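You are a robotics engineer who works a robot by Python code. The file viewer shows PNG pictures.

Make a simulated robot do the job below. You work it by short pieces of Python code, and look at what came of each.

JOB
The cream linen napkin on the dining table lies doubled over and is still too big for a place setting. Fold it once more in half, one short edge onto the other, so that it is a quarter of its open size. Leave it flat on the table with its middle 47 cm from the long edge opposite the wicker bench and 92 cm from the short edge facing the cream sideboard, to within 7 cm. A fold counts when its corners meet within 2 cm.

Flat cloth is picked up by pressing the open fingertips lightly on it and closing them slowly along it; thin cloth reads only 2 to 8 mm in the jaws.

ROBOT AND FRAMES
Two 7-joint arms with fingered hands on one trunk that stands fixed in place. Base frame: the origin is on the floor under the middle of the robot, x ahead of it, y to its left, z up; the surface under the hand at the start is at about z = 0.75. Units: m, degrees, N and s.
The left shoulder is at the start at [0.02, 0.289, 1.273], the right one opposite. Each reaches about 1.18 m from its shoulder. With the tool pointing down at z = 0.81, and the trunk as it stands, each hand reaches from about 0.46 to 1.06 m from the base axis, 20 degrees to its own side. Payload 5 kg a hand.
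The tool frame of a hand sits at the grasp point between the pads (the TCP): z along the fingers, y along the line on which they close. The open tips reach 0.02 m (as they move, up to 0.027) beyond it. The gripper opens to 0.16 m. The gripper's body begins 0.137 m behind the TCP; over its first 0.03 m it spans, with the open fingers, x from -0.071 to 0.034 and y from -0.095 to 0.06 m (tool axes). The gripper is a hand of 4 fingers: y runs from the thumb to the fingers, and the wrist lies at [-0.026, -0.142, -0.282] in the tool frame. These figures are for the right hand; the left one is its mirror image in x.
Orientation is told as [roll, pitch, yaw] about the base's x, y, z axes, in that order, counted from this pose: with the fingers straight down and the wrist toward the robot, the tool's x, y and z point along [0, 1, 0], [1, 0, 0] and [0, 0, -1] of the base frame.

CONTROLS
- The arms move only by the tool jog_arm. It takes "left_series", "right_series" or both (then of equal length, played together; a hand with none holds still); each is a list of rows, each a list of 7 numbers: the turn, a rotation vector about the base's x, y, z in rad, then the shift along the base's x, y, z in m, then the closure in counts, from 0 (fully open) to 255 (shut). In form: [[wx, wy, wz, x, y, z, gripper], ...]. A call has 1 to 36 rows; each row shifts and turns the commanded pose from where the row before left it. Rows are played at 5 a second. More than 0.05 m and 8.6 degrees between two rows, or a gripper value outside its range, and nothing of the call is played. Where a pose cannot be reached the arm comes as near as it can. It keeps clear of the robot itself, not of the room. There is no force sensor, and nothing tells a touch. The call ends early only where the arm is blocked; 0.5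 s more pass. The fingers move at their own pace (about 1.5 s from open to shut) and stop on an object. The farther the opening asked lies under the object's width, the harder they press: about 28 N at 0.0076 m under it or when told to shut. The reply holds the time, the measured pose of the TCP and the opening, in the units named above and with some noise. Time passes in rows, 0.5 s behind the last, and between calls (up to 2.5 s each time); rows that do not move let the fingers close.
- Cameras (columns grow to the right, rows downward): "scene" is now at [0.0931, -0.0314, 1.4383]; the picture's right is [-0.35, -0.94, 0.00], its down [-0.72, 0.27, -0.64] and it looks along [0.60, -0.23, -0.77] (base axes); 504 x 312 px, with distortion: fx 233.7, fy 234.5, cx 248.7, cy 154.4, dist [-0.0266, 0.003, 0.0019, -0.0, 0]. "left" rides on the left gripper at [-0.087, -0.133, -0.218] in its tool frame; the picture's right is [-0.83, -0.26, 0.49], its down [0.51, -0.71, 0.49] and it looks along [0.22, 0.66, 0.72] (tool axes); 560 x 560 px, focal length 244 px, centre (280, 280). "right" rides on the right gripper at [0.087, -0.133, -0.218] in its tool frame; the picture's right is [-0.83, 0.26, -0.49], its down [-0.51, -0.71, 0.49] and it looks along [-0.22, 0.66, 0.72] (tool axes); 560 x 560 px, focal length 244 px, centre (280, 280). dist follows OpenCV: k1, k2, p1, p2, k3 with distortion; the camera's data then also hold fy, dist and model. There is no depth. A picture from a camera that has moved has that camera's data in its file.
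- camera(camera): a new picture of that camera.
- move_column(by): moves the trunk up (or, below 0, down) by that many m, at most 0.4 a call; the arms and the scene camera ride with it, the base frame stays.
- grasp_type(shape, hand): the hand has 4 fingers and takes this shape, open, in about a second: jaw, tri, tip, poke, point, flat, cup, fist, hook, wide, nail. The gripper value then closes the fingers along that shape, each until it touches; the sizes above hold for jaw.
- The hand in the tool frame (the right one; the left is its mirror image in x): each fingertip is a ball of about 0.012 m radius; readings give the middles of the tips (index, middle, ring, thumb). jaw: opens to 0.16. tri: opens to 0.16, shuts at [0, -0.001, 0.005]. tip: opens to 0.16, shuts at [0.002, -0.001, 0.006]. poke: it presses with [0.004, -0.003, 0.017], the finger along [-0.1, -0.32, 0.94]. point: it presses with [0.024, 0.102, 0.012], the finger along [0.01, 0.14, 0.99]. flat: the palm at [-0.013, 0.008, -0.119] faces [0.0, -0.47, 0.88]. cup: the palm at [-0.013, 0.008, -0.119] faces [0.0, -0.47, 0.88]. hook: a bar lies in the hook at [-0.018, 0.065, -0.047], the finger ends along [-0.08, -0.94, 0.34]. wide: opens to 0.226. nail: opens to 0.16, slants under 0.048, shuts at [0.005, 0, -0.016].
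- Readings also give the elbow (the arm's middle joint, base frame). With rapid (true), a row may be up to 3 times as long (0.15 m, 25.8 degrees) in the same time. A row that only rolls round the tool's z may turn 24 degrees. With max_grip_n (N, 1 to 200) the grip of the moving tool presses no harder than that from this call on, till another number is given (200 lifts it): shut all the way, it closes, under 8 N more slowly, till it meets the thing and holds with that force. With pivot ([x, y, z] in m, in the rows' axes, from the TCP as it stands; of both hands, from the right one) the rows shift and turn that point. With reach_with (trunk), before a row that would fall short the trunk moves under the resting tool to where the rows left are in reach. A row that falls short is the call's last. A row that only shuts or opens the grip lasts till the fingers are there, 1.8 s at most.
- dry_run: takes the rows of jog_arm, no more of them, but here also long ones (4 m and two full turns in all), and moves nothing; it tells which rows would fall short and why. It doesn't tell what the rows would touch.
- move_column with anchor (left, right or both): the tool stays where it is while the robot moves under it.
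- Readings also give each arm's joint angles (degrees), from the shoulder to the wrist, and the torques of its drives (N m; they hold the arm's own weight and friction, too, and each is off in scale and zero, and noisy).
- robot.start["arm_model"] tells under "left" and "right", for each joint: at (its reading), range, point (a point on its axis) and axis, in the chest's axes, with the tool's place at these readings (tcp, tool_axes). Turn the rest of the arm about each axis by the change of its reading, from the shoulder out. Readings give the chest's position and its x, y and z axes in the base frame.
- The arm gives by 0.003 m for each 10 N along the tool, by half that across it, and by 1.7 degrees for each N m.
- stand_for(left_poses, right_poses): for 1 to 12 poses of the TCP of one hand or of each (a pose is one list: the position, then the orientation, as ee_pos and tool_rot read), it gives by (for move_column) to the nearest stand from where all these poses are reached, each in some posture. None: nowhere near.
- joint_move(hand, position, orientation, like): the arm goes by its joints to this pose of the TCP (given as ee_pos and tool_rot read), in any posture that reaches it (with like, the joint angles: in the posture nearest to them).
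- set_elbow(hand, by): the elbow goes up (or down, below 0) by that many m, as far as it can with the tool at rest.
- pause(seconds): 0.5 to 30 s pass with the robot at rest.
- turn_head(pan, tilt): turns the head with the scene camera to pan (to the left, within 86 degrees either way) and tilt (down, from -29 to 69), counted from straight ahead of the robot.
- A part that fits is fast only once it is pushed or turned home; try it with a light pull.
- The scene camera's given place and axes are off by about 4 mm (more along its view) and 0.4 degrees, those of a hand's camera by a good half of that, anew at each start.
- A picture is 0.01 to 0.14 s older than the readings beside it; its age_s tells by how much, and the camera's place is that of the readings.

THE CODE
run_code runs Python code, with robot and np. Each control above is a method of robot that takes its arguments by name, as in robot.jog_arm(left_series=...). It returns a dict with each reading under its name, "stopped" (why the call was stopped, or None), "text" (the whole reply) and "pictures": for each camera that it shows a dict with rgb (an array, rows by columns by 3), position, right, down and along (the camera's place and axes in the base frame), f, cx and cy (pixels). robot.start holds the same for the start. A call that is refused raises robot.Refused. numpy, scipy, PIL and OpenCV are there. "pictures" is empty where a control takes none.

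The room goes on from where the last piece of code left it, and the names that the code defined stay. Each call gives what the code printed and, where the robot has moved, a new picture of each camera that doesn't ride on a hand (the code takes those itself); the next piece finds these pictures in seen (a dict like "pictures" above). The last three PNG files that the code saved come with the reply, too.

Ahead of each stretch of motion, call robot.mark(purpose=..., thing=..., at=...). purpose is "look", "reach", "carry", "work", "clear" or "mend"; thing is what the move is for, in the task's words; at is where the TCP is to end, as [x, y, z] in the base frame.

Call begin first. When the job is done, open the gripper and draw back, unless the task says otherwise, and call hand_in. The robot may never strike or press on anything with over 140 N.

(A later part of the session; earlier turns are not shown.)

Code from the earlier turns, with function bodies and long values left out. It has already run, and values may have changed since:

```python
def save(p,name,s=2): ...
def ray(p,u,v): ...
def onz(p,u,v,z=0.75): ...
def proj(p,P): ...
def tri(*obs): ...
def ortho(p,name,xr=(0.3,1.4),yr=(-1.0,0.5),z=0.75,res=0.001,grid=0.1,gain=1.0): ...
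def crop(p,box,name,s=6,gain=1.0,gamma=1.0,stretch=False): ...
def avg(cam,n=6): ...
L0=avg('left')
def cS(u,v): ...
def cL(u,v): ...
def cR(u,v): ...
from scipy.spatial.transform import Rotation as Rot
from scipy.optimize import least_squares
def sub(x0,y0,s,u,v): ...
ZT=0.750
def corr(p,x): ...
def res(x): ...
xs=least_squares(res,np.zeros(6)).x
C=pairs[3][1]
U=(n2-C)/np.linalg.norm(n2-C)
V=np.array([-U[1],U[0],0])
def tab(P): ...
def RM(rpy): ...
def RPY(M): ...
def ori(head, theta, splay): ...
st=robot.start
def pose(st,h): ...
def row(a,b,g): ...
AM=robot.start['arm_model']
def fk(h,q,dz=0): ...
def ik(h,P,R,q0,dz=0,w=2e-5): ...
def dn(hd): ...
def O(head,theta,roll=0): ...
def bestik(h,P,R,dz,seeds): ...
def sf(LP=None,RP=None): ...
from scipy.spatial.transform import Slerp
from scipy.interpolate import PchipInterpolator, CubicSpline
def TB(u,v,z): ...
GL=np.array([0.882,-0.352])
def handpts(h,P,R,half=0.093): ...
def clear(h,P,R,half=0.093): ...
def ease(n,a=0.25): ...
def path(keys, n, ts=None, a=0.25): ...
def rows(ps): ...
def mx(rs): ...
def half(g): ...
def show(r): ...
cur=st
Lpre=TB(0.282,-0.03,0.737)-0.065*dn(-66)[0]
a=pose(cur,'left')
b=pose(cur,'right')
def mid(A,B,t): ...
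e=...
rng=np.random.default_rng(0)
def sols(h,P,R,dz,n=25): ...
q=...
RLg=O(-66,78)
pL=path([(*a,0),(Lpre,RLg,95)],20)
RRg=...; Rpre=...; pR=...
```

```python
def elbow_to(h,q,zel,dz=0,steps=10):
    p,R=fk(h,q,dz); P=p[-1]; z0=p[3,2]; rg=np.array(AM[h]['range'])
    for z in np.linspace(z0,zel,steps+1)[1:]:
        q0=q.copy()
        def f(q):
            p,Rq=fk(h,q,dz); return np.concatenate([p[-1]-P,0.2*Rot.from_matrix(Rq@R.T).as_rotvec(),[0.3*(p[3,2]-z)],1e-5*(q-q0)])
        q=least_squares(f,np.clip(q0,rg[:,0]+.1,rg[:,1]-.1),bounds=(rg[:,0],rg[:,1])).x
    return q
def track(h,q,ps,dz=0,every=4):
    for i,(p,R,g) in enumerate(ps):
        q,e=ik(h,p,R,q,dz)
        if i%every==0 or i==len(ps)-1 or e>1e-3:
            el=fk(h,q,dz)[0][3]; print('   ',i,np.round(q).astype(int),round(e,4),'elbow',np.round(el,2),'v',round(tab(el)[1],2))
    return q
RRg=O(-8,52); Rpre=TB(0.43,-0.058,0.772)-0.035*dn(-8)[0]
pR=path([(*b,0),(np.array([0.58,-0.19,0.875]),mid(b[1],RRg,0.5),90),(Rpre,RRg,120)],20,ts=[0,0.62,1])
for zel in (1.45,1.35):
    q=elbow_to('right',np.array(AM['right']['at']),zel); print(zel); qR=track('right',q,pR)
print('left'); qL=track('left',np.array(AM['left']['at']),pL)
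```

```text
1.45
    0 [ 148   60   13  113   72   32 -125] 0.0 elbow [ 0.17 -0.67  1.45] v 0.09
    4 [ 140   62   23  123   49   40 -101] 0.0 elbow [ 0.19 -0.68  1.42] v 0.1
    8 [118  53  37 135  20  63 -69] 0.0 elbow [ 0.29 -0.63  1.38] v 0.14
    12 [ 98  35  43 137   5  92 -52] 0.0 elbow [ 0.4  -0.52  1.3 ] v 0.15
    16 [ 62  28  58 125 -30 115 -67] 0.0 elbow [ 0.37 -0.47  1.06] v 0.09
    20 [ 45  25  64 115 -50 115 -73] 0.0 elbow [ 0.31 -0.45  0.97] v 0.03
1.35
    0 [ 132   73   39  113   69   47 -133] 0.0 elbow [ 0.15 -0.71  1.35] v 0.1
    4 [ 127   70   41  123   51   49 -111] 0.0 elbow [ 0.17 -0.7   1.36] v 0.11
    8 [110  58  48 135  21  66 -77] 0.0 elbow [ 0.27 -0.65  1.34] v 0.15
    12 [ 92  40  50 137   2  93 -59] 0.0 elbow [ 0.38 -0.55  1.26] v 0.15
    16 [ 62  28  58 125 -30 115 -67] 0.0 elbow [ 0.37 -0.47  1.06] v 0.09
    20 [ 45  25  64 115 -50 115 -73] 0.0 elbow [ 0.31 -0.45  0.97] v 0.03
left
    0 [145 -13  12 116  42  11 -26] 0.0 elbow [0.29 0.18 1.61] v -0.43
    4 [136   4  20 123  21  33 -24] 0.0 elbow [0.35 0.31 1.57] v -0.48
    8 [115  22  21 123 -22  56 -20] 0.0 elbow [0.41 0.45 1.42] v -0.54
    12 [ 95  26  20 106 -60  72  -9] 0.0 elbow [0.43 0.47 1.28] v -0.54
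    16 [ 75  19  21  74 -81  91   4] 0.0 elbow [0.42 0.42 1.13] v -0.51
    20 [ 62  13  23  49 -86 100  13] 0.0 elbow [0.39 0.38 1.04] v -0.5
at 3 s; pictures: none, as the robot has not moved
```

```python
robot.mark(purpose='reach',thing='near right corner of the napkin',at=[float(x) for x in Rpre])
cur=robot.set_elbow(hand='right',by=-0.2); show(cur)
a=pose(cur,'left'); b=pose(cur,'right')
pL=path([(*a,0),(Lpre,RLg,95)],20)
for hd,th in [(-8,52),(-5,48),(0,45)]:
    RRg=O(hd,th); Rpre=TB(0.43,-0.055,0.772)-0.025*dn(hd)[0]
    pR=path([(*b,0),(np.array([0.58,-0.19,0.875]),mid(b[1],RRg,0.5),90),(Rpre,RRg,120)],20,ts=[0,0.62,1])
    print(hd,th,min(clear('right',p,R,half(g))[0] for p,R,g in pR),robot.dry_run(left_series=rows(pL),right_series=rows(pR))['text'].split('\n')[0][:250])
```

```text
t 7.2 stopped None
left [0.6522 0.1119 0.9783] [0.2, 0.1, 0.0] open 0.1594 elbow [0.2861, 0.1862, 1.6164] q [146.4, -12.2, 12.6, 118.0, 41.7, 12.2, -25.5]
   tips uvz [[0.1543, -0.0579, 0.9725], [0.1328, -0.0793, 0.9724], [0.1123, -0.0992, 0.9777], [0.2781, -0.1953, 0.9758]]
right [ 0.6435 -0.4877  0.9744] [0.3, 0.1, 0.1] open 0.1598 elbow [0.4168, -0.1403, 1.4216] q [112.5, -23.4, -63.2, 114.7, -62.1, 67.7, 79.9]
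   tips uvz [[0.567, 0.346, 0.9695], [0.5876, 0.3686, 0.9678], [0.6068, 0.3903, 0.9738], [0.706, 0.2255, 0.9717]]
-8 52 0.054 right hand would fall short: row 18, 19, 20 (row 18: joint 2, 6 at its end (1 is at the shoulder); short by 0.015 m and 3.0 degrees; another posture of the arm reaches the last pose; with reach_with the robot looks for a place from which the rows are
-5 48 0.051 right hand would fall short: row 19, 20 (row 19: joint 2, 6 at its end (1 is at the shoulder); short by 0.009 m and 2.0 degrees; another posture of the arm reaches the last pose; with reach_with the robot looks for a place from which the rows are in 
0 45 0.048 every row is in reach
at 7 s; pictures: scene
```

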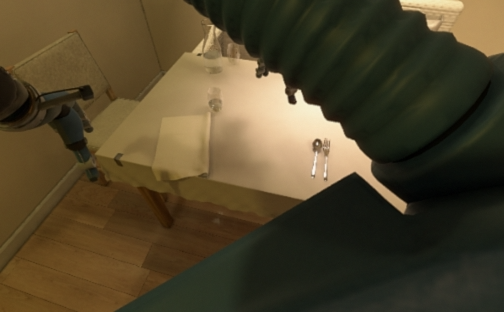

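```python
W1=np.array([0.53,-0.085,0.835]); RW1=O(-10,30)
pR=path([(*b,0),(np.array([0.585,-0.24,0.915]),mid(b[1],RW1,0.55),80),(W1,RW1,130)],18,ts=[0,0.6,1])
pL=path([(*a,0),(Lpre,RLg,95)],18)
print(mx(rows(pL)),mx(rows(pR)),min(clear('right',p,R,half(g))[0] for p,R,g in pR),min(clear('left',p,R,half(g))[0] for p,R,g in pL))
t=robot.dry_run(left_series=rows(pL),right_series=rows(pR))['text']; print(t)
q=track('right',np.array(cur['right_joint angles']),pR,every=6); print(fk('right',q)[0][5])
if t.startswith('every row'):
    robot.mark(purpose='reach',thing='near corners of the napkin',at=[float(x) for x in Lpre])
    cur=robot.jog_arm(left_series=rows(pL),right_series=rows(pR)); show(cur); print(cur['chest position'])
    L1=avg('left',3);R1=avg('right',3); save(L1,'l.png');save(R1,'r.png')
```

```text
(np.float64(6.9), np.float64(0.018)) (np.float64(2.5), np.float64(0.032)) 0.094 0.064
every row is in reach
left fingertips at the last pose, as now bent (base frame): [[0.645, 0.027, 0.824], [0.673, 0.038, 0.825], [0.697, 0.055, 0.827], [0.639, 0.068, 0.644]]
right fingertips at the last pose, as now bent (base frame): [[0.611, -0.089, 0.878], [0.607, -0.119, 0.877], [0.599, -0.147, 0.883], [0.451, -0.072, 0.787]]
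    0 [112 -23 -63 113 -62  67  81] 0.0 elbow [ 0.42 -0.14  1.42] v -0.11
    6 [132 -23 -31 129 -39  49  54] 0.0 elbow [ 0.35 -0.13  1.53] v -0.17
    12 [131 -23   6 139  20  63  15] 0.0 elbow [ 0.35 -0.11  1.52] v -0.18
    18 [112 -23  25 130  42  91   2] 0.0 elbow [ 0.41 -0.1   1.4 ] v -0.15
[ 0.26508583 -0.0650633   1.00797548]
t 12.3 stopped None
left [0.6451 0.0517 0.7375] [-0.5, -78.3, -65.8] open 0.1008 elbow [0.3889, 0.3963, 1.039] q [61.7, 15.9, 27.9, 50.7, -91.6, 98.5, 11.6]
   tips uvz [[0.2766, -0.0794, 0.7973], [0.2474, -0.0683, 0.7971], [0.2194, -0.0633, 0.799], [0.2567, -0.0997, 0.6734]]
right [ 0.5301 -0.0856  0.8383] [-0.3, -30.0, -10.0] open 0.0785 elbow [0.4317, -0.1394, 1.3849] q [109.3, -17.6, 27.8, 131.5, 40.2, 97.0, -2.7]
   tips uvz [[0.4024, -0.0429, 0.8583], [0.4263, -0.0257, 0.8593], [0.45, -0.0106, 0.8653], [0.462, -0.1104, 0.8075]]
[0.0091, 0.003, 1.2732]
at 12 s; pictures: scene, l.png, r.png
```

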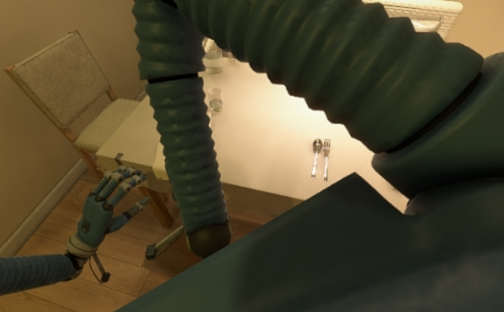

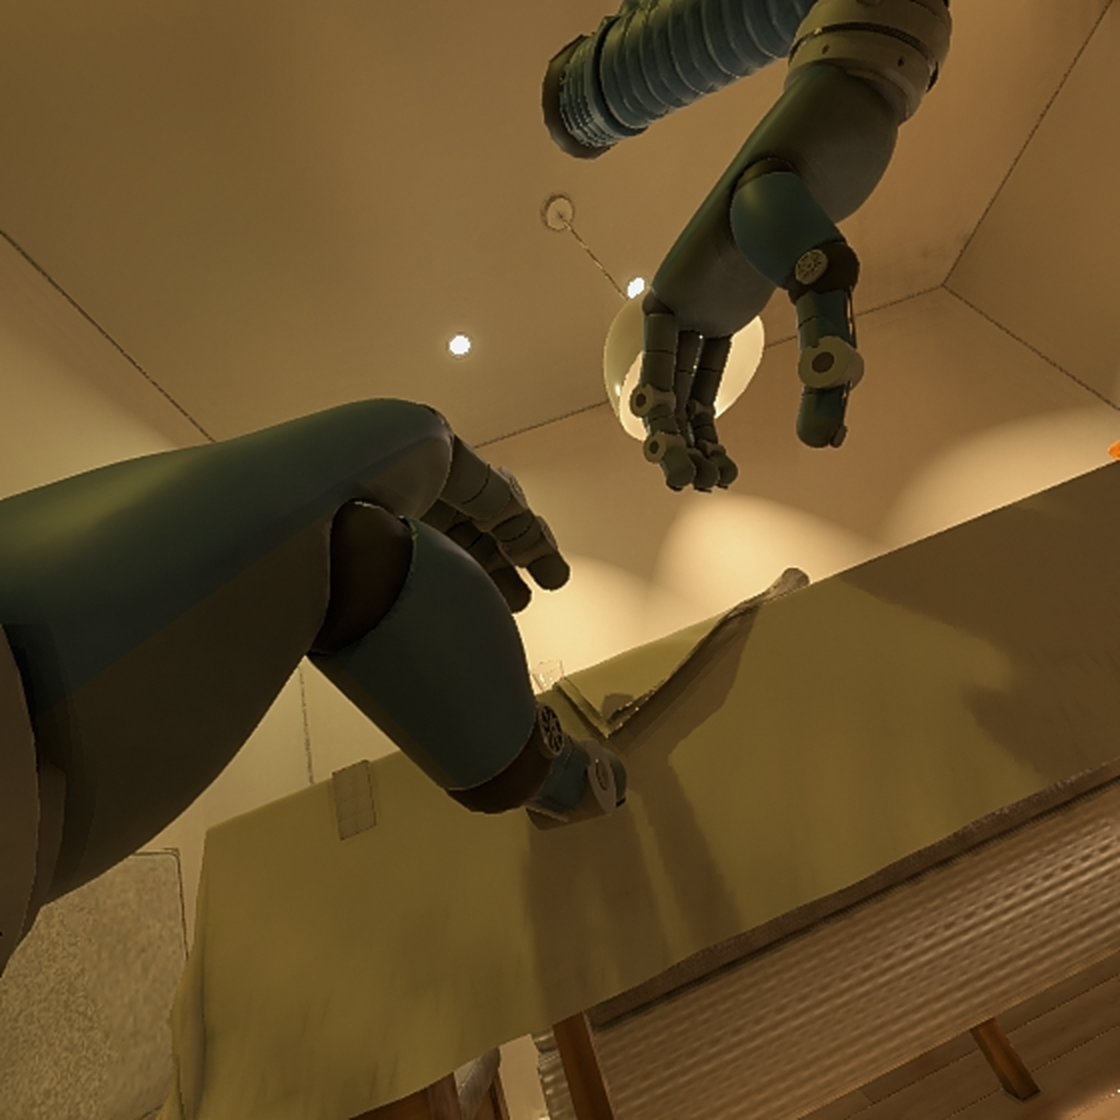

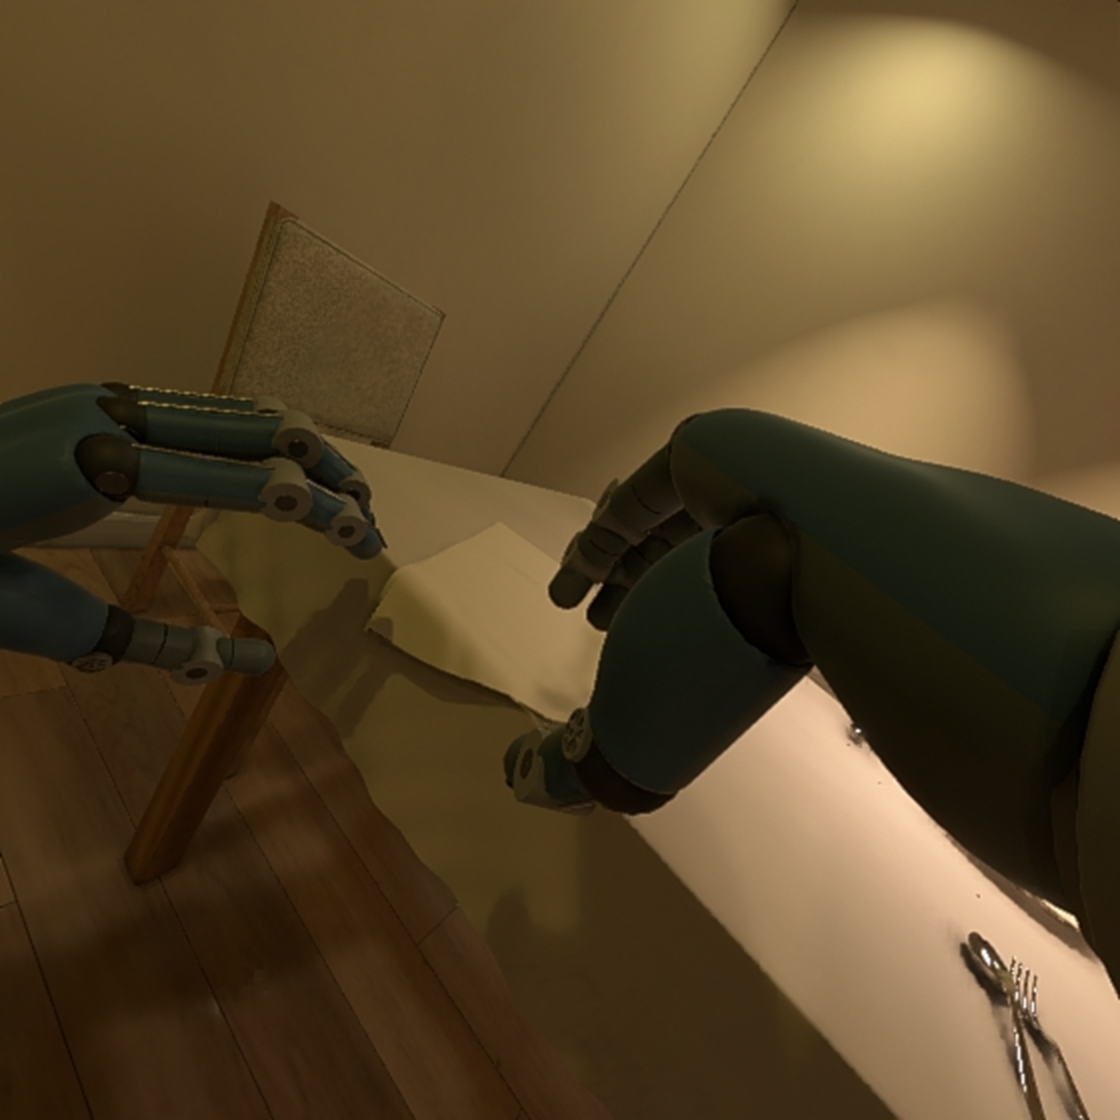

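```python
crop(L1,(250,260,430,420),'l.png',7,stretch=True,gamma=0.8)
crop(R1,(90,240,320,390),'r.png',6,stretch=True,gamma=0.8)
print(cur['left_fingertips'],cur['right_fingertips'])
```

```text
[[-0.0116, 0.0622, 0.0058], [0.0196, 0.0621, 0.0057], [0.0475, 0.0629, 0.0001], [-0.0001, -0.0643, 0.0054]] [[0.0099, 0.0507, 0.0061], [-0.0195, 0.0513, 0.0055], [-0.0476, 0.0531, -0.0003], [0.0003, -0.0523, 0.0054]]
at 12 s; pictures: l.png, r.png
```

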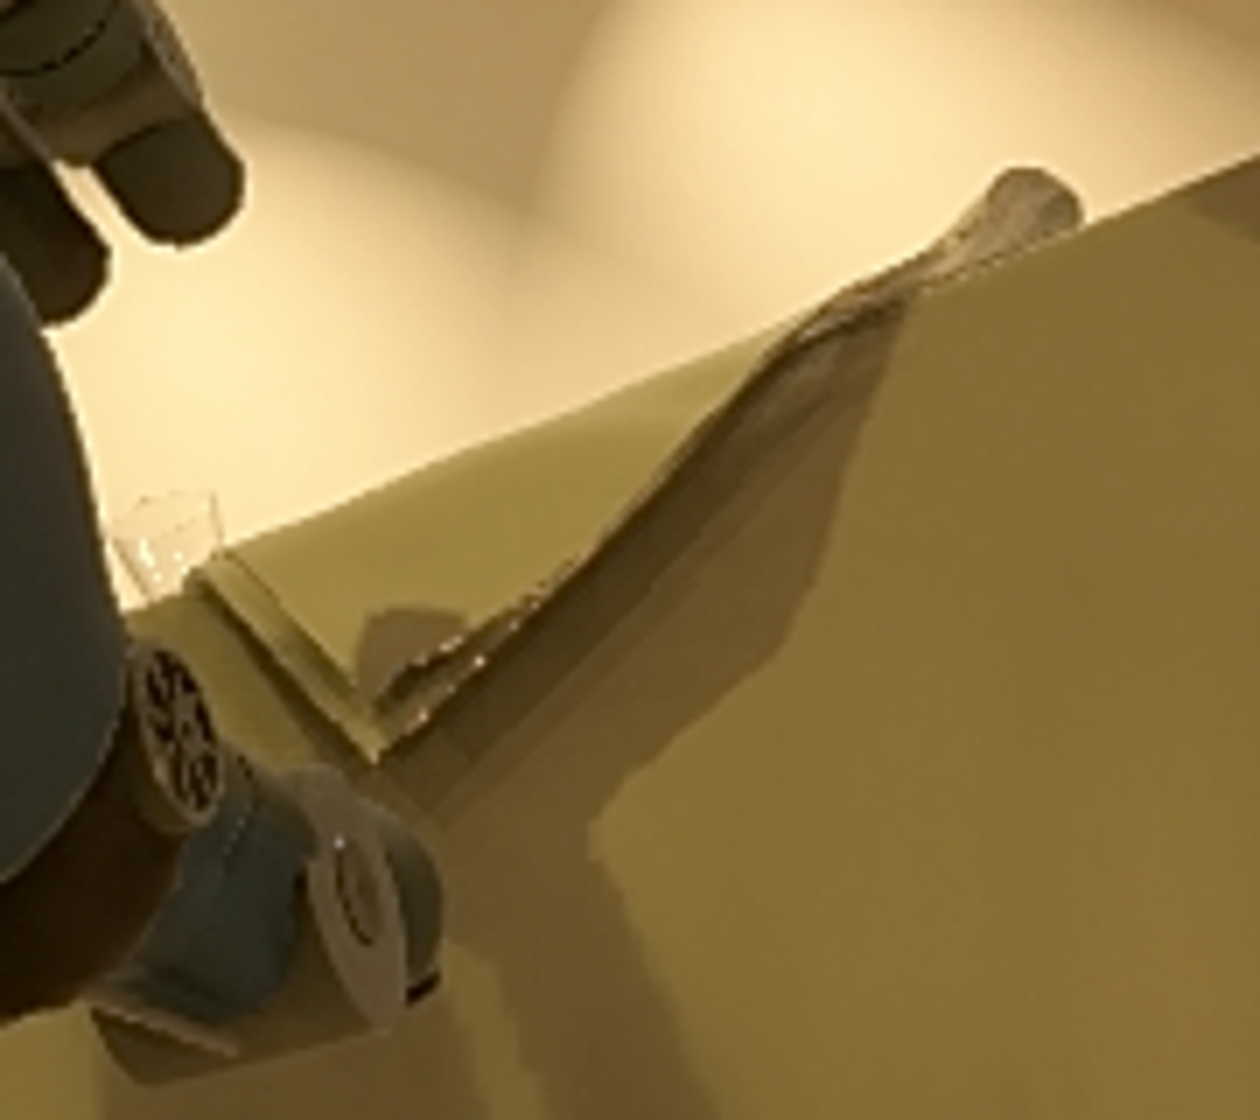

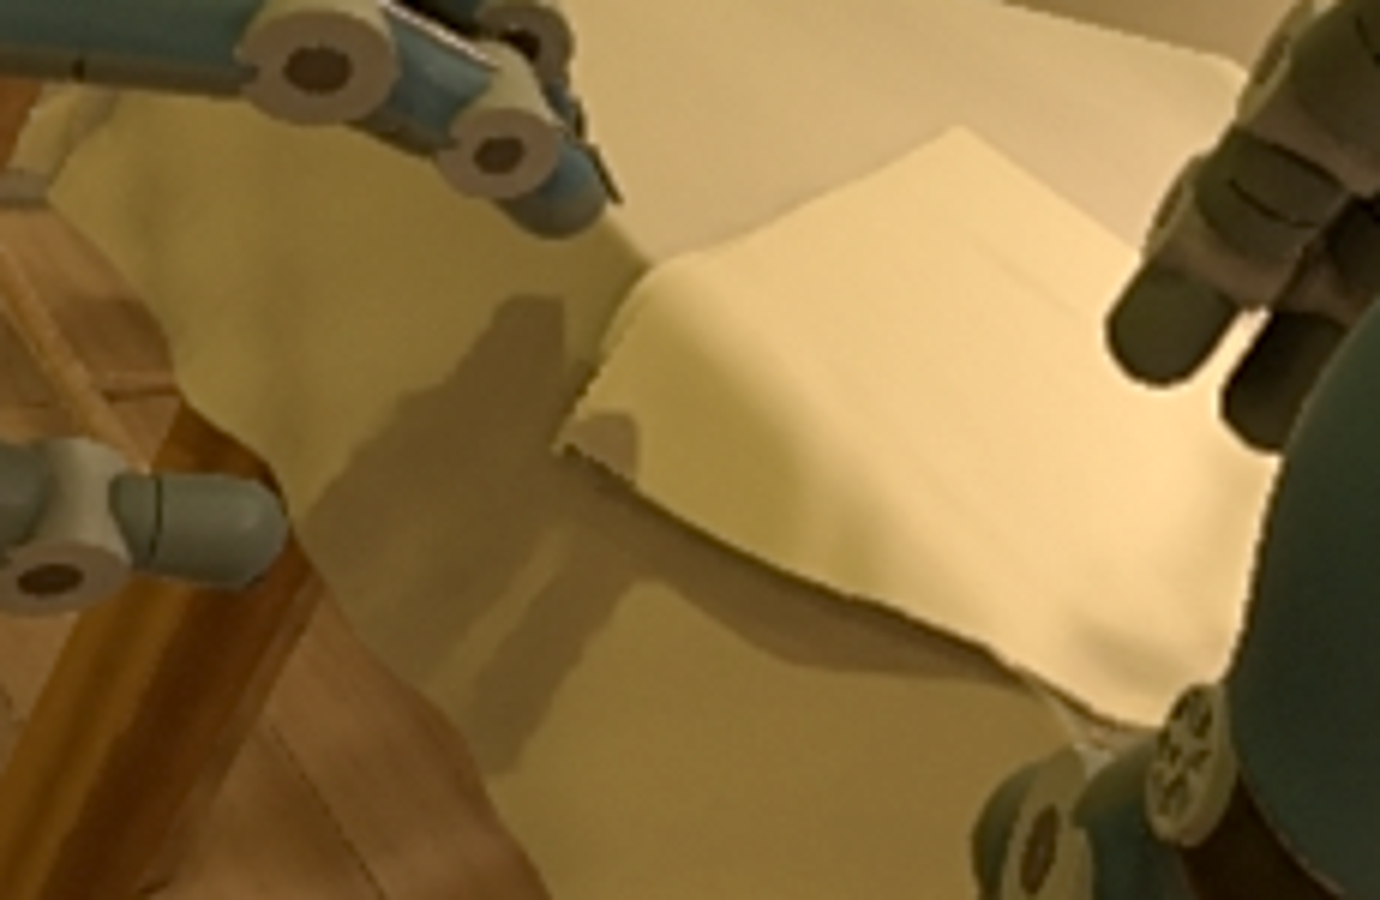

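```python
l=lambda u,v: sub(250,260,7,u,v); r_=lambda u,v: sub(90,240,6,u,v)
def uvz(P): return np.round([*tab(P),P[2]],4)
for nm,ob in dict(top=[(L1,*l(368,703)),(R1,*r_(562,438))],bot=[(L1,*l(376,762)),(R1,*r_(556,452))],topL0=[(L1,*l(368,703)),(L0,*cL(233,1133))],
     cross=[(L1,*l(183,590)),(R1,*r_(652,268))],cross2=[(L1,*l(905,298)),(R1,*r_(1025,685))],corner=[(L1,*sub(0,0,2,207,830)),(L0,*sub(260,250,8,168,323))],corner2=[(L1,*sub(0,0,2,207,830)),(R1,*r_(95,88))]).items():
    X,e=tri(*ob); print(nm,uvz(X),np.round(e,4))
def onv(p,u,v,vv=0):
    o,d=ray(p,u,v); t=(vv-(o-C)@V)/(d@V); return o+t*d
print('edge from L1',[uvz(onv(L1,*q)) for q in [l(130,610),l(1100,218),sub(0,0,2,1110,463),sub(0,0,2,300,792)]])
print('loop',[uvz(onv(L1,*q,0.01)) for q in [l(1083,215),l(1025,167),l(905,280)]])
print('edge from R1',[uvz(onz(R1,*q)) for q in [r_(630,243),r_(1060,725),sub(0,0,2,700,892),sub(0,0,2,880,1100)]])
for h in ('left','right'):
    P,R=pose(cur,h); tips=np.array(cur[h+'_fingertips'])@R.T+P
    print(h,'in L1',np.round((proj(L1,tips)[:,:2]+.5)*2-.5),'in R1',np.round((proj(R1,tips)[:,:2]+.5)*2-.5))
print(proj(R1,np.array(cur['left_fingertips'])@pose(cur,'left')[1].T+pose(cur,'left')[0])[:,:2]*6-np.array([90,240])*6+2.5)
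```

```text
top [ 0.2746 -0.0309  0.7113] [0.0001 0.0001]
bot [ 0.272  -0.0263  0.7024] [0.0002 0.0002]
topL0 [ 0.2731 -0.0284  0.7122] [0.0016 0.0016]
cross [ 0.2503 -0.0039  0.7508] [0.0002 0.0002]
cross2 [ 0.4136 -0.0051  0.7507] [0.0002 0.0002]
corner [ 1.200e-03 -1.000e-04  7.509e-01] [0.0004 0.0004]
corner2 [ 0.0914 -0.0904  0.7112] [0.0216 0.0216]
edge from L1 [array([ 0.2385, -0.    ,  0.7524]), array([0.4637, 0.    , 0.7523]), array([0.7355, 0.    , 0.7517]), array([ 0.0652, -0.    ,  0.751 ])]
loop [array([0.4668, 0.01  , 0.7574]), array([0.4623, 0.01  , 0.7727]), array([0.4231, 0.01  , 0.7588])]
edge from R1 [array([ 0.2382, -0.0026,  0.75  ]), array([ 0.4263, -0.0042,  0.75  ]), array([0.5776, 0.0067, 0.75  ]), array([ 7.014e-01, -1.000e-04,  7.500e-01])]
left in L1 [[552. 573.]
 [512. 597.]
 [472. 613.]
 [599. 783.]] in R1 [[365. 543.]
 [355. 518.]
 [342. 495.]
 [254. 659.]]
right in L1 [[681. 474.]
 [705. 477.]
 [724. 474.]
 [820. 429.]] in R1 [[569. 591.]
 [608. 613.]
 [650. 628.]
 [533. 761.]]
[[555.99184372 189.10868053]
 [526.99208153 116.12823837]
 [486.48268245  44.77209052]
 [224.12865568 537.97263808]]
at 12 s; pictures: none, as the robot has not moved
```

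```python
poly=np.array([(556,452),(640,497),(720,545),(800,582),(870,603),(980,650),(1030,682),(1100,718),(1160,730)],float)
pp=np.concatenate([np.linspace(poly[i],poly[i+1],30) for i in range(len(poly)-1)])
for q in [(430,715),(480,665),(530,615),(590,555),(650,490),(700,430),(790,345),(860,300),(905,285)]:
    best=min((tri((L1,*l(*q)),(R1,*r_(*w))) for w in pp),key=lambda a:a[1][0]); print(q,uvz(best[0]),round(best[1][0],4))
robot.mark(purpose='reach',thing='near right corner of the napkin',at=[0.545,-0.115,0.77])
cur=robot.set_elbow(hand='right',by=-0.35); show(cur)
```

```text
(430, 715) [ 0.2846 -0.0243  0.7065] 0.0001
(480, 665) [ 0.2966 -0.0244  0.7112] 0.0
(530, 615) [ 0.3091 -0.0245  0.716 ] 0.0001
(590, 555) [ 0.3239 -0.0258  0.7218] 0.0001
(650, 490) [ 0.3398 -0.0263  0.7286] 0.0001
(700, 430) [ 0.3543 -0.0263  0.7354] 0.0001
(790, 345) [ 0.3819 -0.0179  0.7467] 0.0001
(860, 300) [ 0.4029 -0.0102  0.7523] 0.0
(905, 285) [ 0.4154 -0.0052  0.7532] 0.0
t 14.5 stopped None
left [0.6449 0.0516 0.7377] [-0.5, -78.3, -65.8] open 0.1008 elbow [0.3875, 0.3966, 1.0409] q [62.1, 16.2, 28.0, 51.5, -91.7, 98.4, 11.3]
   tips uvz [[0.2768, -0.0794, 0.7975], [0.2476, -0.0684, 0.7973], [0.2196, -0.0634, 0.7992], [0.2569, -0.0997, 0.6736]]
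right [ 0.5289 -0.0856  0.8371] [-0.4, -30.0, -10.0] open 0.0783 elbow [0.4597, -0.3591, 1.2228] q [86.5, 12.5, 48.4, 131.7, 14.0, 116.2, -40.4]
   tips uvz [[0.4032, -0.0437, 0.8571], [0.4271, -0.0266, 0.8581], [0.4508, -0.0115, 0.8642], [0.4629, -0.1112, 0.8063]]
at 15 s; pictures: scene
```

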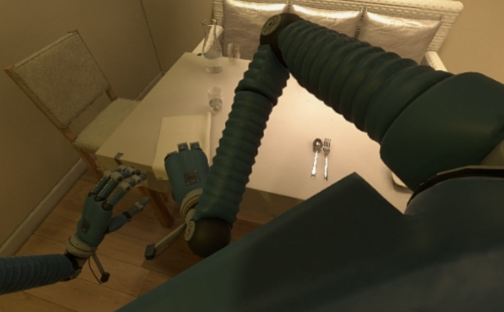

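```python
def tcp_for_thumb(B,R,g): return np.array(B)-R@np.array([0,-(half(g)+0.001),0.0054])
a=pose(cur,'left')
keys=[(a[0],a[1],95)]+[(tcp_for_thumb(TB(*B),RLg,g),RLg,g) for B,g in [((0.315,-0.04,0.688),100),((0.325,-0.0195,0.708),130),((0.318,-0.021,0.733),170),((0.288,-0.030,0.743),205)]]
pL=path(keys,14,ts=[0,0.3,0.52,0.74,1],a=0.15)
print(mx(rows(pL)),[clear('left',p,R,half(g))[:2] for p,R,g in pL])
t=robot.dry_run(left_series=rows(pL))['text']; print(t.split('\n')[0])
if t.startswith('every row'):
    robot.mark(purpose='reach',thing='hanging near left corner of the napkin',at=[float(x) for x in keys[-1][0]])
    cur=robot.jog_arm(left_series=rows(pL)); show(cur)
    L1=avg('left',3);R1=avg('right',3); crop(L1,(220,220,430,420),'l.png',6,stretch=True,gamma=0.8); crop(R1,(90,200,320,390),'r.png',6,stretch=True,gamma=0.8)
```

```text
(np.float64(0.1), np.float64(0.025)) [(np.float64(0.066), 2), (np.float64(0.061), 2), (np.float64(0.052), 2), (np.float64(0.044), 3), (np.float64(0.031), 3), (np.float64(0.021), 3), (np.float64(0.012), 3), (np.float64(0.006), 3), (np.float64(0.004), 3), (np.float64(0.005), 3), (np.float64(0.007), 3), (np.float64(0.009), 3), (np.float64(0.011), 3), (np.float64(0.014), 3), (np.float64(0.015), 3)]
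every row is in reach
t 17.9 stopped None
left [ 0.6722 -0.0133  0.7732] [0.5, -77.9, -66.5] open 0.031 elbow [0.4092, 0.3742, 1.07] q [66.6, 12.9, 29.3, 55.8, -89.4, 93.2, 9.0]
   tips uvz [[0.2997, -0.0197, 0.7978], [0.2716, -0.009, 0.7997], [0.2423, -0.0045, 0.8005], [0.2853, -0.0281, 0.7436]]
right [ 0.5286 -0.0856  0.8367] [-0.2, -30.0, -10.0] open 0.0783 elbow [0.4609, -0.3634, 1.2205] q [86.3, 12.4, 48.1, 131.6, 13.8, 116.2, -40.1]
   tips uvz [[0.4034, -0.0439, 0.8567], [0.4273, -0.0268, 0.8576], [0.451, -0.0117, 0.8637], [0.4631, -0.1114, 0.8059]]
at 18 s; pictures: scene, l.png, r.png
```

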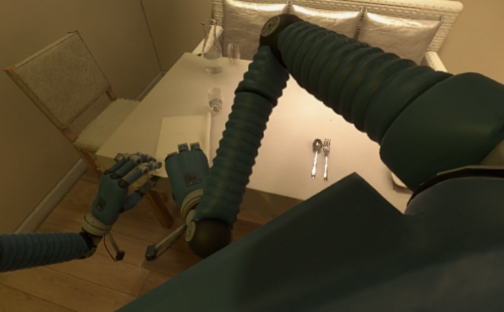

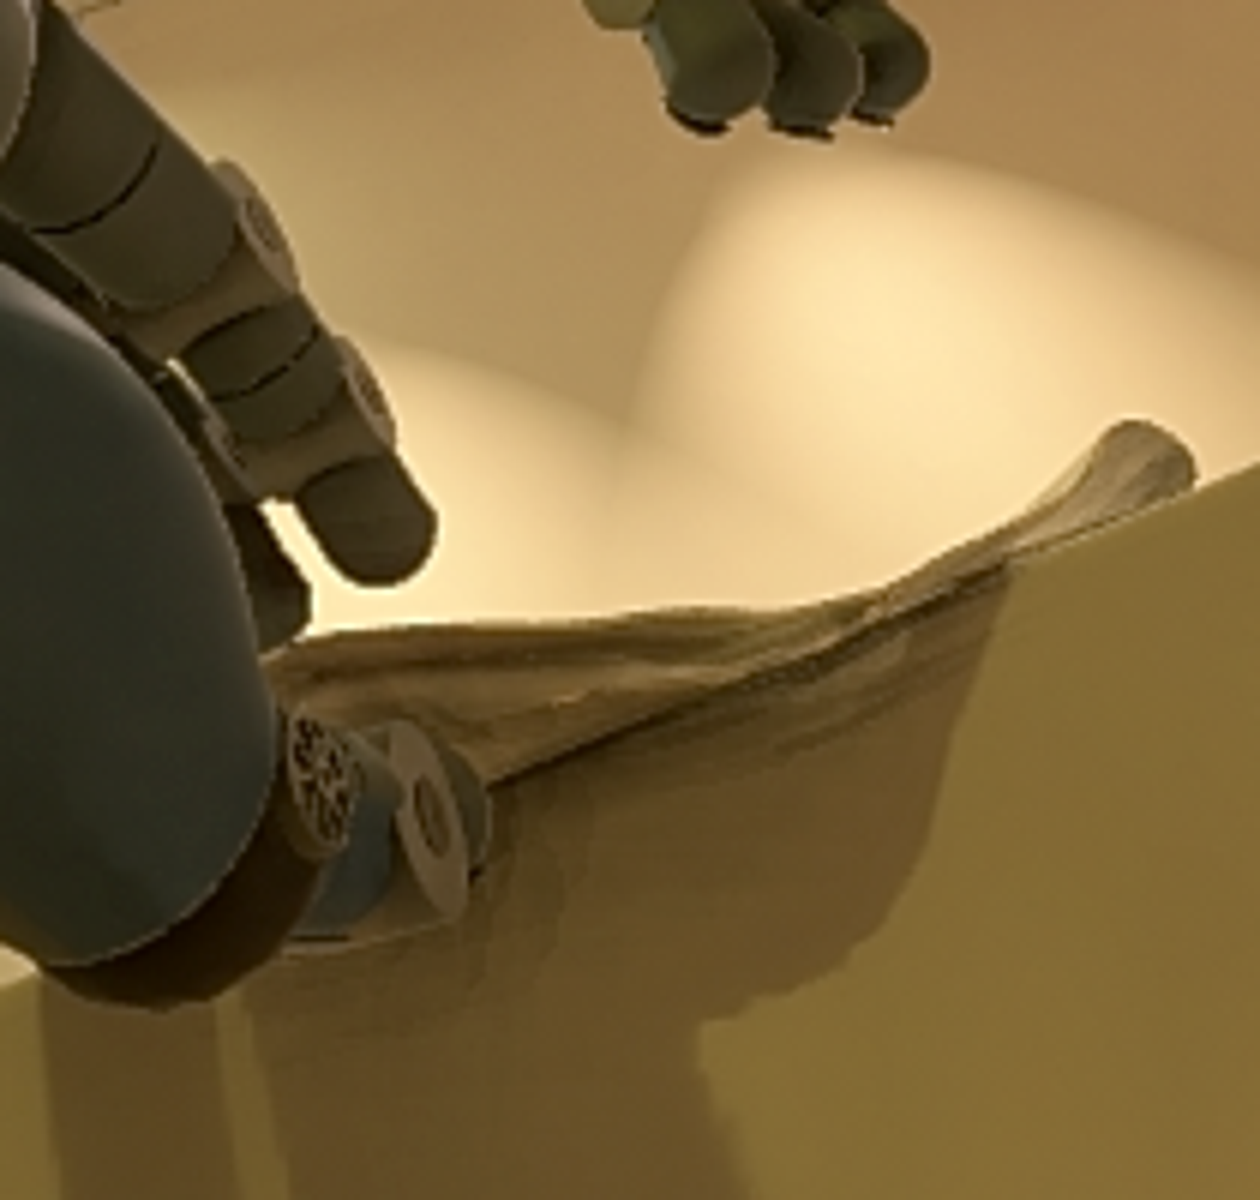

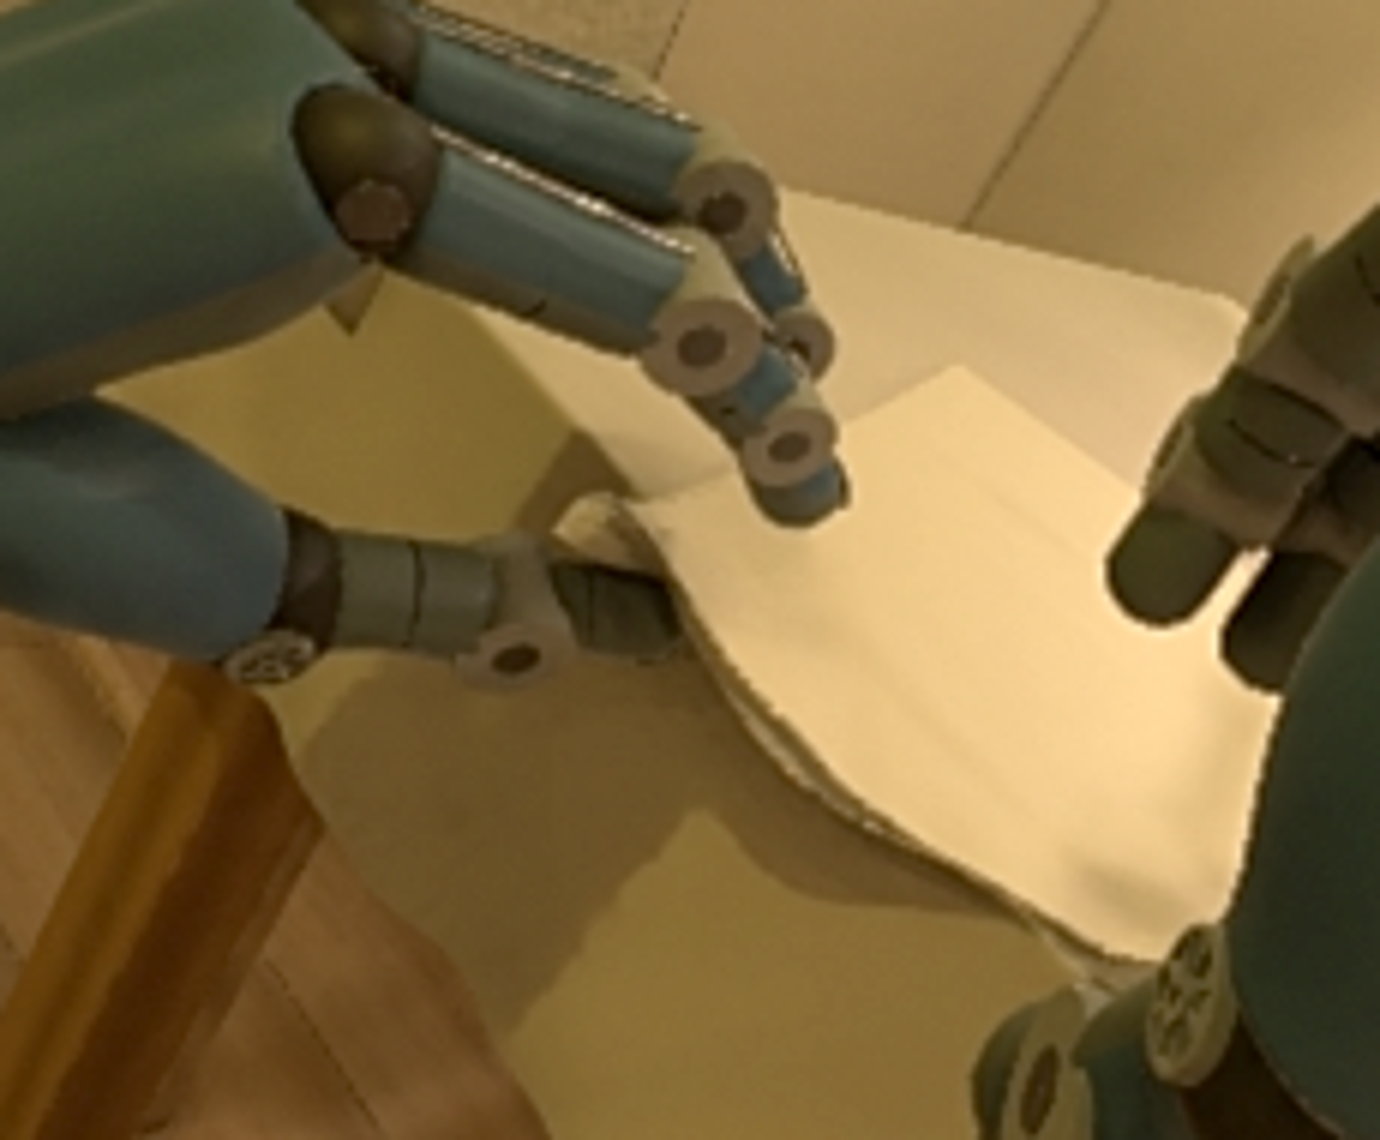

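```python
L1=avg('left',10);R1=avg('right',10);S3=avg('scene',8)
crop(L1,(245,295,345,365),'l.png',13,stretch=True,gamma=0.8); crop(R1,(160,260,250,345),'r.png',14,stretch=True,gamma=0.8)
crop(S3,(115,135,185,205),'s.png',14,stretch=True)
```

```text
at 18 s; pictures: l.png, r.png, s.png
```

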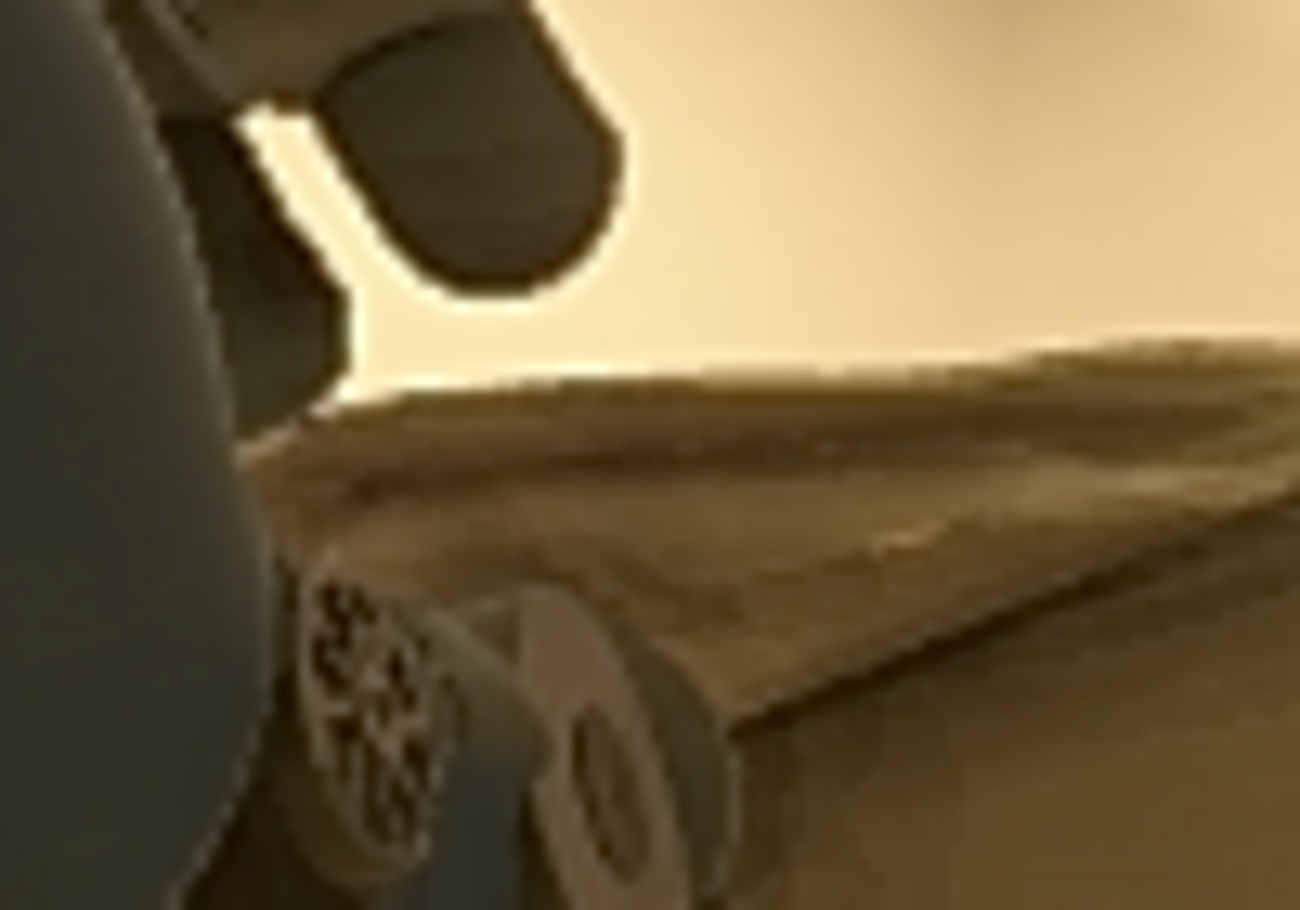

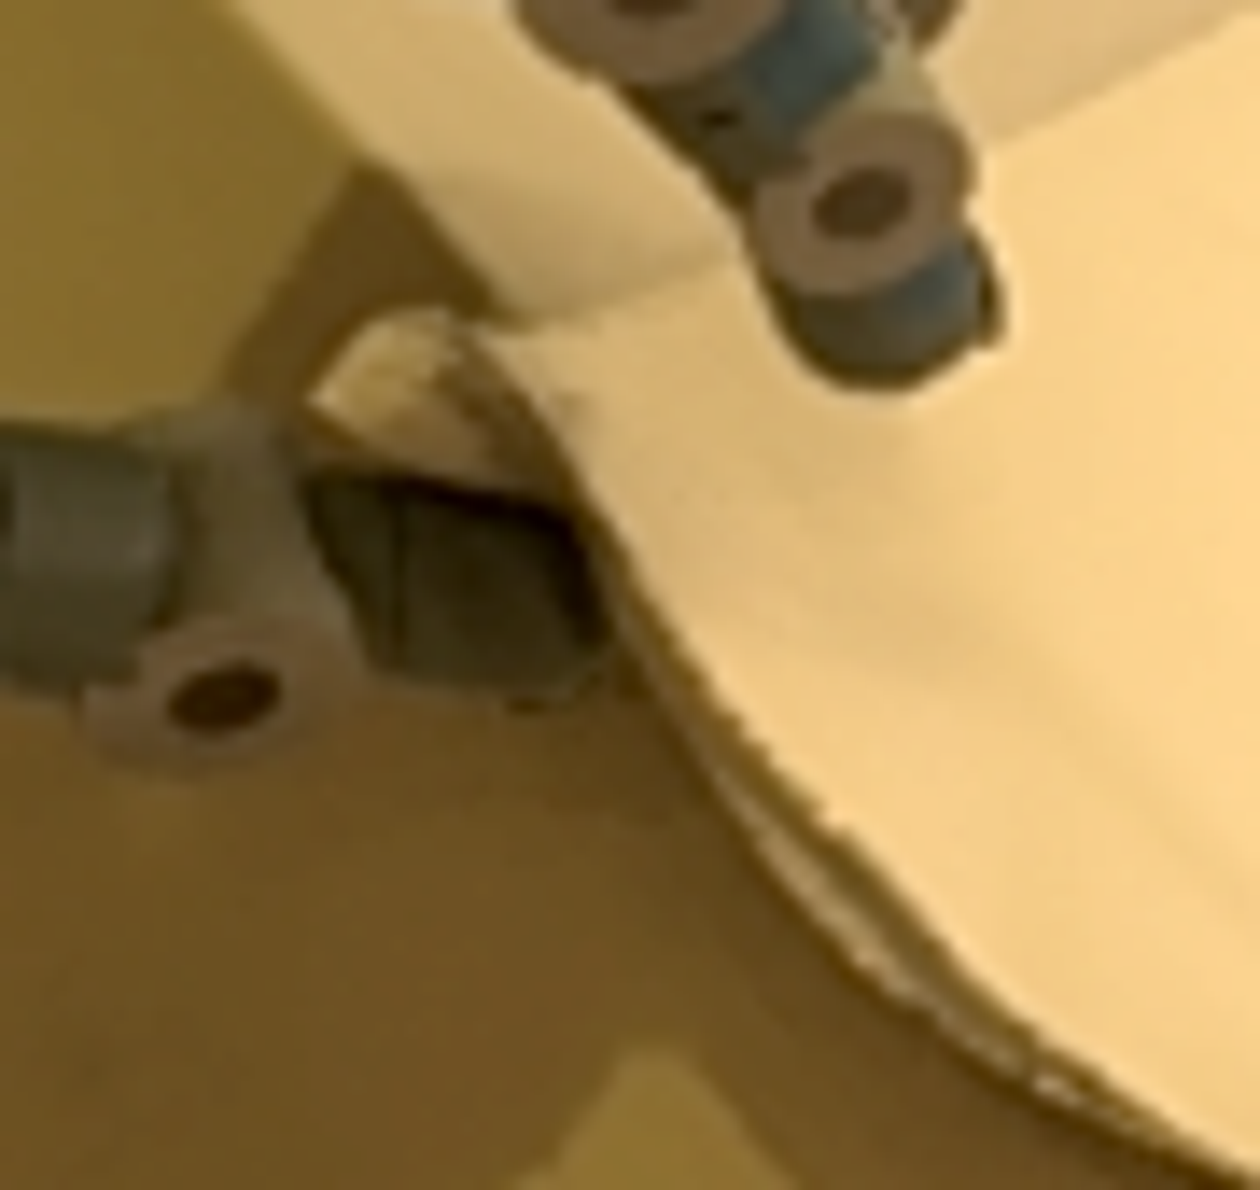

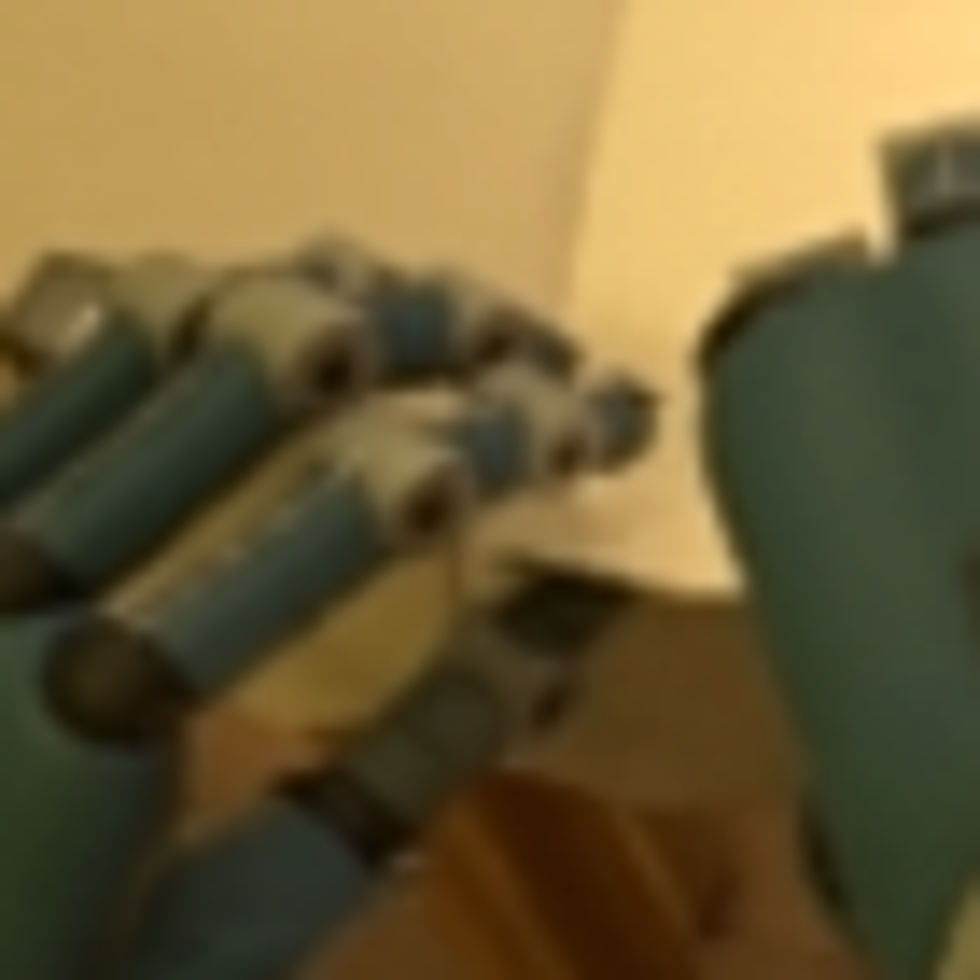

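```python
S3c=corr(S3,xs)
s_=lambda u,v: sub(115,135,14,u,v); r_=lambda u,v: sub(160,260,14,u,v); l=lambda u,v: sub(245,295,13,u,v)
for nm,ob in dict(top=[(S3c,*s_(497,548)),(R1,*r_(468,330))],bot=[(S3c,*s_(468,600)),(R1,*r_(308,400))],topL=[(L1,*l(320,412)),(R1,*r_(468,330))]).items():
    X,e=tri(*ob); print(nm,uvz(X),np.round(e,4))
poly=np.array([(468,330),(560,440),(640,590),(720,700),(830,830),(950,960),(1100,1080),(1260,1170)],float)
pp=np.concatenate([np.linspace(poly[i],poly[i+1],30) for i in range(len(poly)-1)])
for q in [(330,410),(450,392),(600,380),(800,375),(1000,365),(1250,350)]:
    best=min((tri((L1,*l(*q)),(R1,*r_(*w))) for w in pp),key=lambda a:a[1][0]); print(q,uvz(best[0]),round(best[1][0],4))
```

```text
top [ 0.2726 -0.0432  0.7718] [0.0005 0.0005]
bot [ 0.2629 -0.0496  0.7548] [0.0012 0.0012]
topL [ 0.2796 -0.0505  0.7768] [0.0003 0.0003]
(330, 410) [ 0.2807 -0.05    0.7766] 0.0001
(450, 392) [ 0.2898 -0.0483  0.775 ] 0.0001
(600, 380) [ 0.301  -0.0468  0.7719] 0.0001
(800, 375) [ 0.3158 -0.0447  0.7668] 0.0001
(1000, 365) [ 0.3313 -0.0407  0.7627] 0.0
(1250, 350) [ 0.3515 -0.0342  0.758 ] 0.0
at 18 s; pictures: none, as the robot has not moved
```

```python
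a=pose(cur,'left'); b=pose(cur,'right')
Lg=tcp_for_thumb(TB(0.286,-0.031,0.745),RLg,255)
pL=path([(a[0],a[1],205),(Lg,RLg,255)],4)+[(Lg,RLg,255)]*2
Lp=Lg-0.04*V+[0,0,0.004]
pL+=path([(Lg,RLg,255),(Lp,RLg,255)],7)[1:]
for hd,th in [(-8,55),(0,55),(0,50),(5,50),(5,45),(10,50),(0,42)]:
    RRg=O(hd,th); Rpre=tcp_for_thumb(TB(0.455,-0.075,0.722),RRg,130)
    pR=path([(*b,130),(Rpre,RRg,130)],len(pL)-1)
    print(hd,th,np.round(Rpre,3),min(clear('right',p,R,half(g))[0] for p,R,g in pR),robot.dry_run(left_series=rows(pL),right_series=rows(pR))['text'].split('\n')[0][:200])
    q=track('right',np.array(cur['right_joint angles']),pR,every=100)
```

```text
-8 55 [ 0.544 -0.102  0.769] 0.047 right hand would fall short: row 9, 10, 11 (row 9: joint 2, 6 at its end (1 is at the shoulder); short by 0.004 m and 2.0 degrees; another posture of the arm reaches the last pose; with reach_with the
    0 [ 86  13  48 131  14 115 -40] 0.0 elbow [ 0.46 -0.36  1.22] v 0.07
    9 [ 91 -23  15 119  36 115   3] 0.0073 elbow [ 0.43 -0.1   1.24] v -0.13
    10 [ 89 -23  14 117  35 115   3] 0.0143 elbow [ 0.43 -0.11  1.24] v -0.13
    11 [ 89 -23  13 116  35 115   4] 0.0199 elbow [ 0.43 -0.11  1.23] v -0.13
    12 [ 88 -23  13 115  35 115   4] 0.0237 elbow [ 0.43 -0.11  1.22] v -0.13
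    13 [ 88 -23  12 115  34 115   4] 0.0256 elbow [ 0.43 -0.11  1.22] v -0.13
0 55 [ 0.544 -0.098  0.769] 0.048 right hand would fall short: row 9, 10, 11 (row 9: joint 2, 6 at its end (1 is at the shoulder); short by 0.005 m and 2.0 degrees; another posture of the arm reaches the last pose; with reach_with the
    0 [ 86  13  48 131  14 115 -40] 0.0 elbow [ 0.46 -0.36  1.22] v 0.07
    9 [ 91 -23  12 120  29 115   4] 0.0077 elbow [ 0.43 -0.11  1.24] v -0.13
    10 [ 90 -23  10 119  28 115   4] 0.0148 elbow [ 0.43 -0.11  1.24] v -0.13
    11 [ 89 -23   9 118  27 115   4] 0.0205 elbow [ 0.43 -0.11  1.23] v -0.13
    12 [ 88 -23   8 117  26 115   4] 0.0243 elbow [ 0.43 -0.11  1.23] v -0.13
    13 [ 88 -23   8 117  26 115   4] 0.0262 elbow [ 0.43 -0.11  1.22] v -0.13
0 50 [ 0.548 -0.098  0.766] 0.041 every row is in reach
    0 [ 86  13  48 131  14 115 -40] 0.0 elbow [ 0.46 -0.36  1.22] v 0.07
    11 [ 89 -23   9 118  27 115   4] 0.0042 elbow [ 0.43 -0.11  1.23] v -0.13
    12 [ 88 -23   8 118  26 115   4] 0.0071 elbow [ 0.43 -0.11  1.22] v -0.13
    13 [ 88 -23   8 117  26 115   4] 0.0086 elbow [ 0.43 -0.11  1.22] v -0.13
5 50 [ 0.548 -0.096  0.766] 0.041 every row is in reach
    0 [ 86  13  48 131  14 115 -40] 0.0 elbow [ 0.46 -0.36  1.22] v 0.07
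    11 [ 89 -23   6 119  22 115   5] 0.0047 elbow [ 0.43 -0.11  1.23] v -0.13
    12 [ 88 -23   5 119  21 115   5] 0.0076 elbow [ 0.43 -0.11  1.23] v -0.13
    13 [ 88 -23   5 118  20 115   5] 0.0091 elbow [ 0.43 -0.11  1.22] v -0.13
5 45 [ 0.552 -0.095  0.763] 0.034 every row is in reach
    0 [ 86  13  48 131  14 115 -40] 0.0 elbow [ 0.46 -0.36  1.22] v 0.07
    13 [ 81   8  26 119 -13 114 -33] 0.0 elbow [ 0.45 -0.34  1.17] v 0.05
10 50 [ 0.548 -0.093  0.766] 0.042 every row is in reach
    0 [ 86  13  48 131  14 115 -40] 0.0 elbow [ 0.46 -0.36  1.22] v 0.07
    13 [ 78  11  24 118 -25 115 -36] 0.0 elbow [ 0.45 -0.36  1.15] v 0.06
0 42 [ 0.554 -0.098  0.762] 0.029 every row is in reach
    0 [ 86  13  48 131  14 115 -40] 0.0 elbow [ 0.46 -0.36  1.22] v 0.07
    13 [ 81   9  30 120  -7 114 -34] 0.0 elbow [ 0.45 -0.34  1.17] v 0.05
at 18 s; pictures: scene
```

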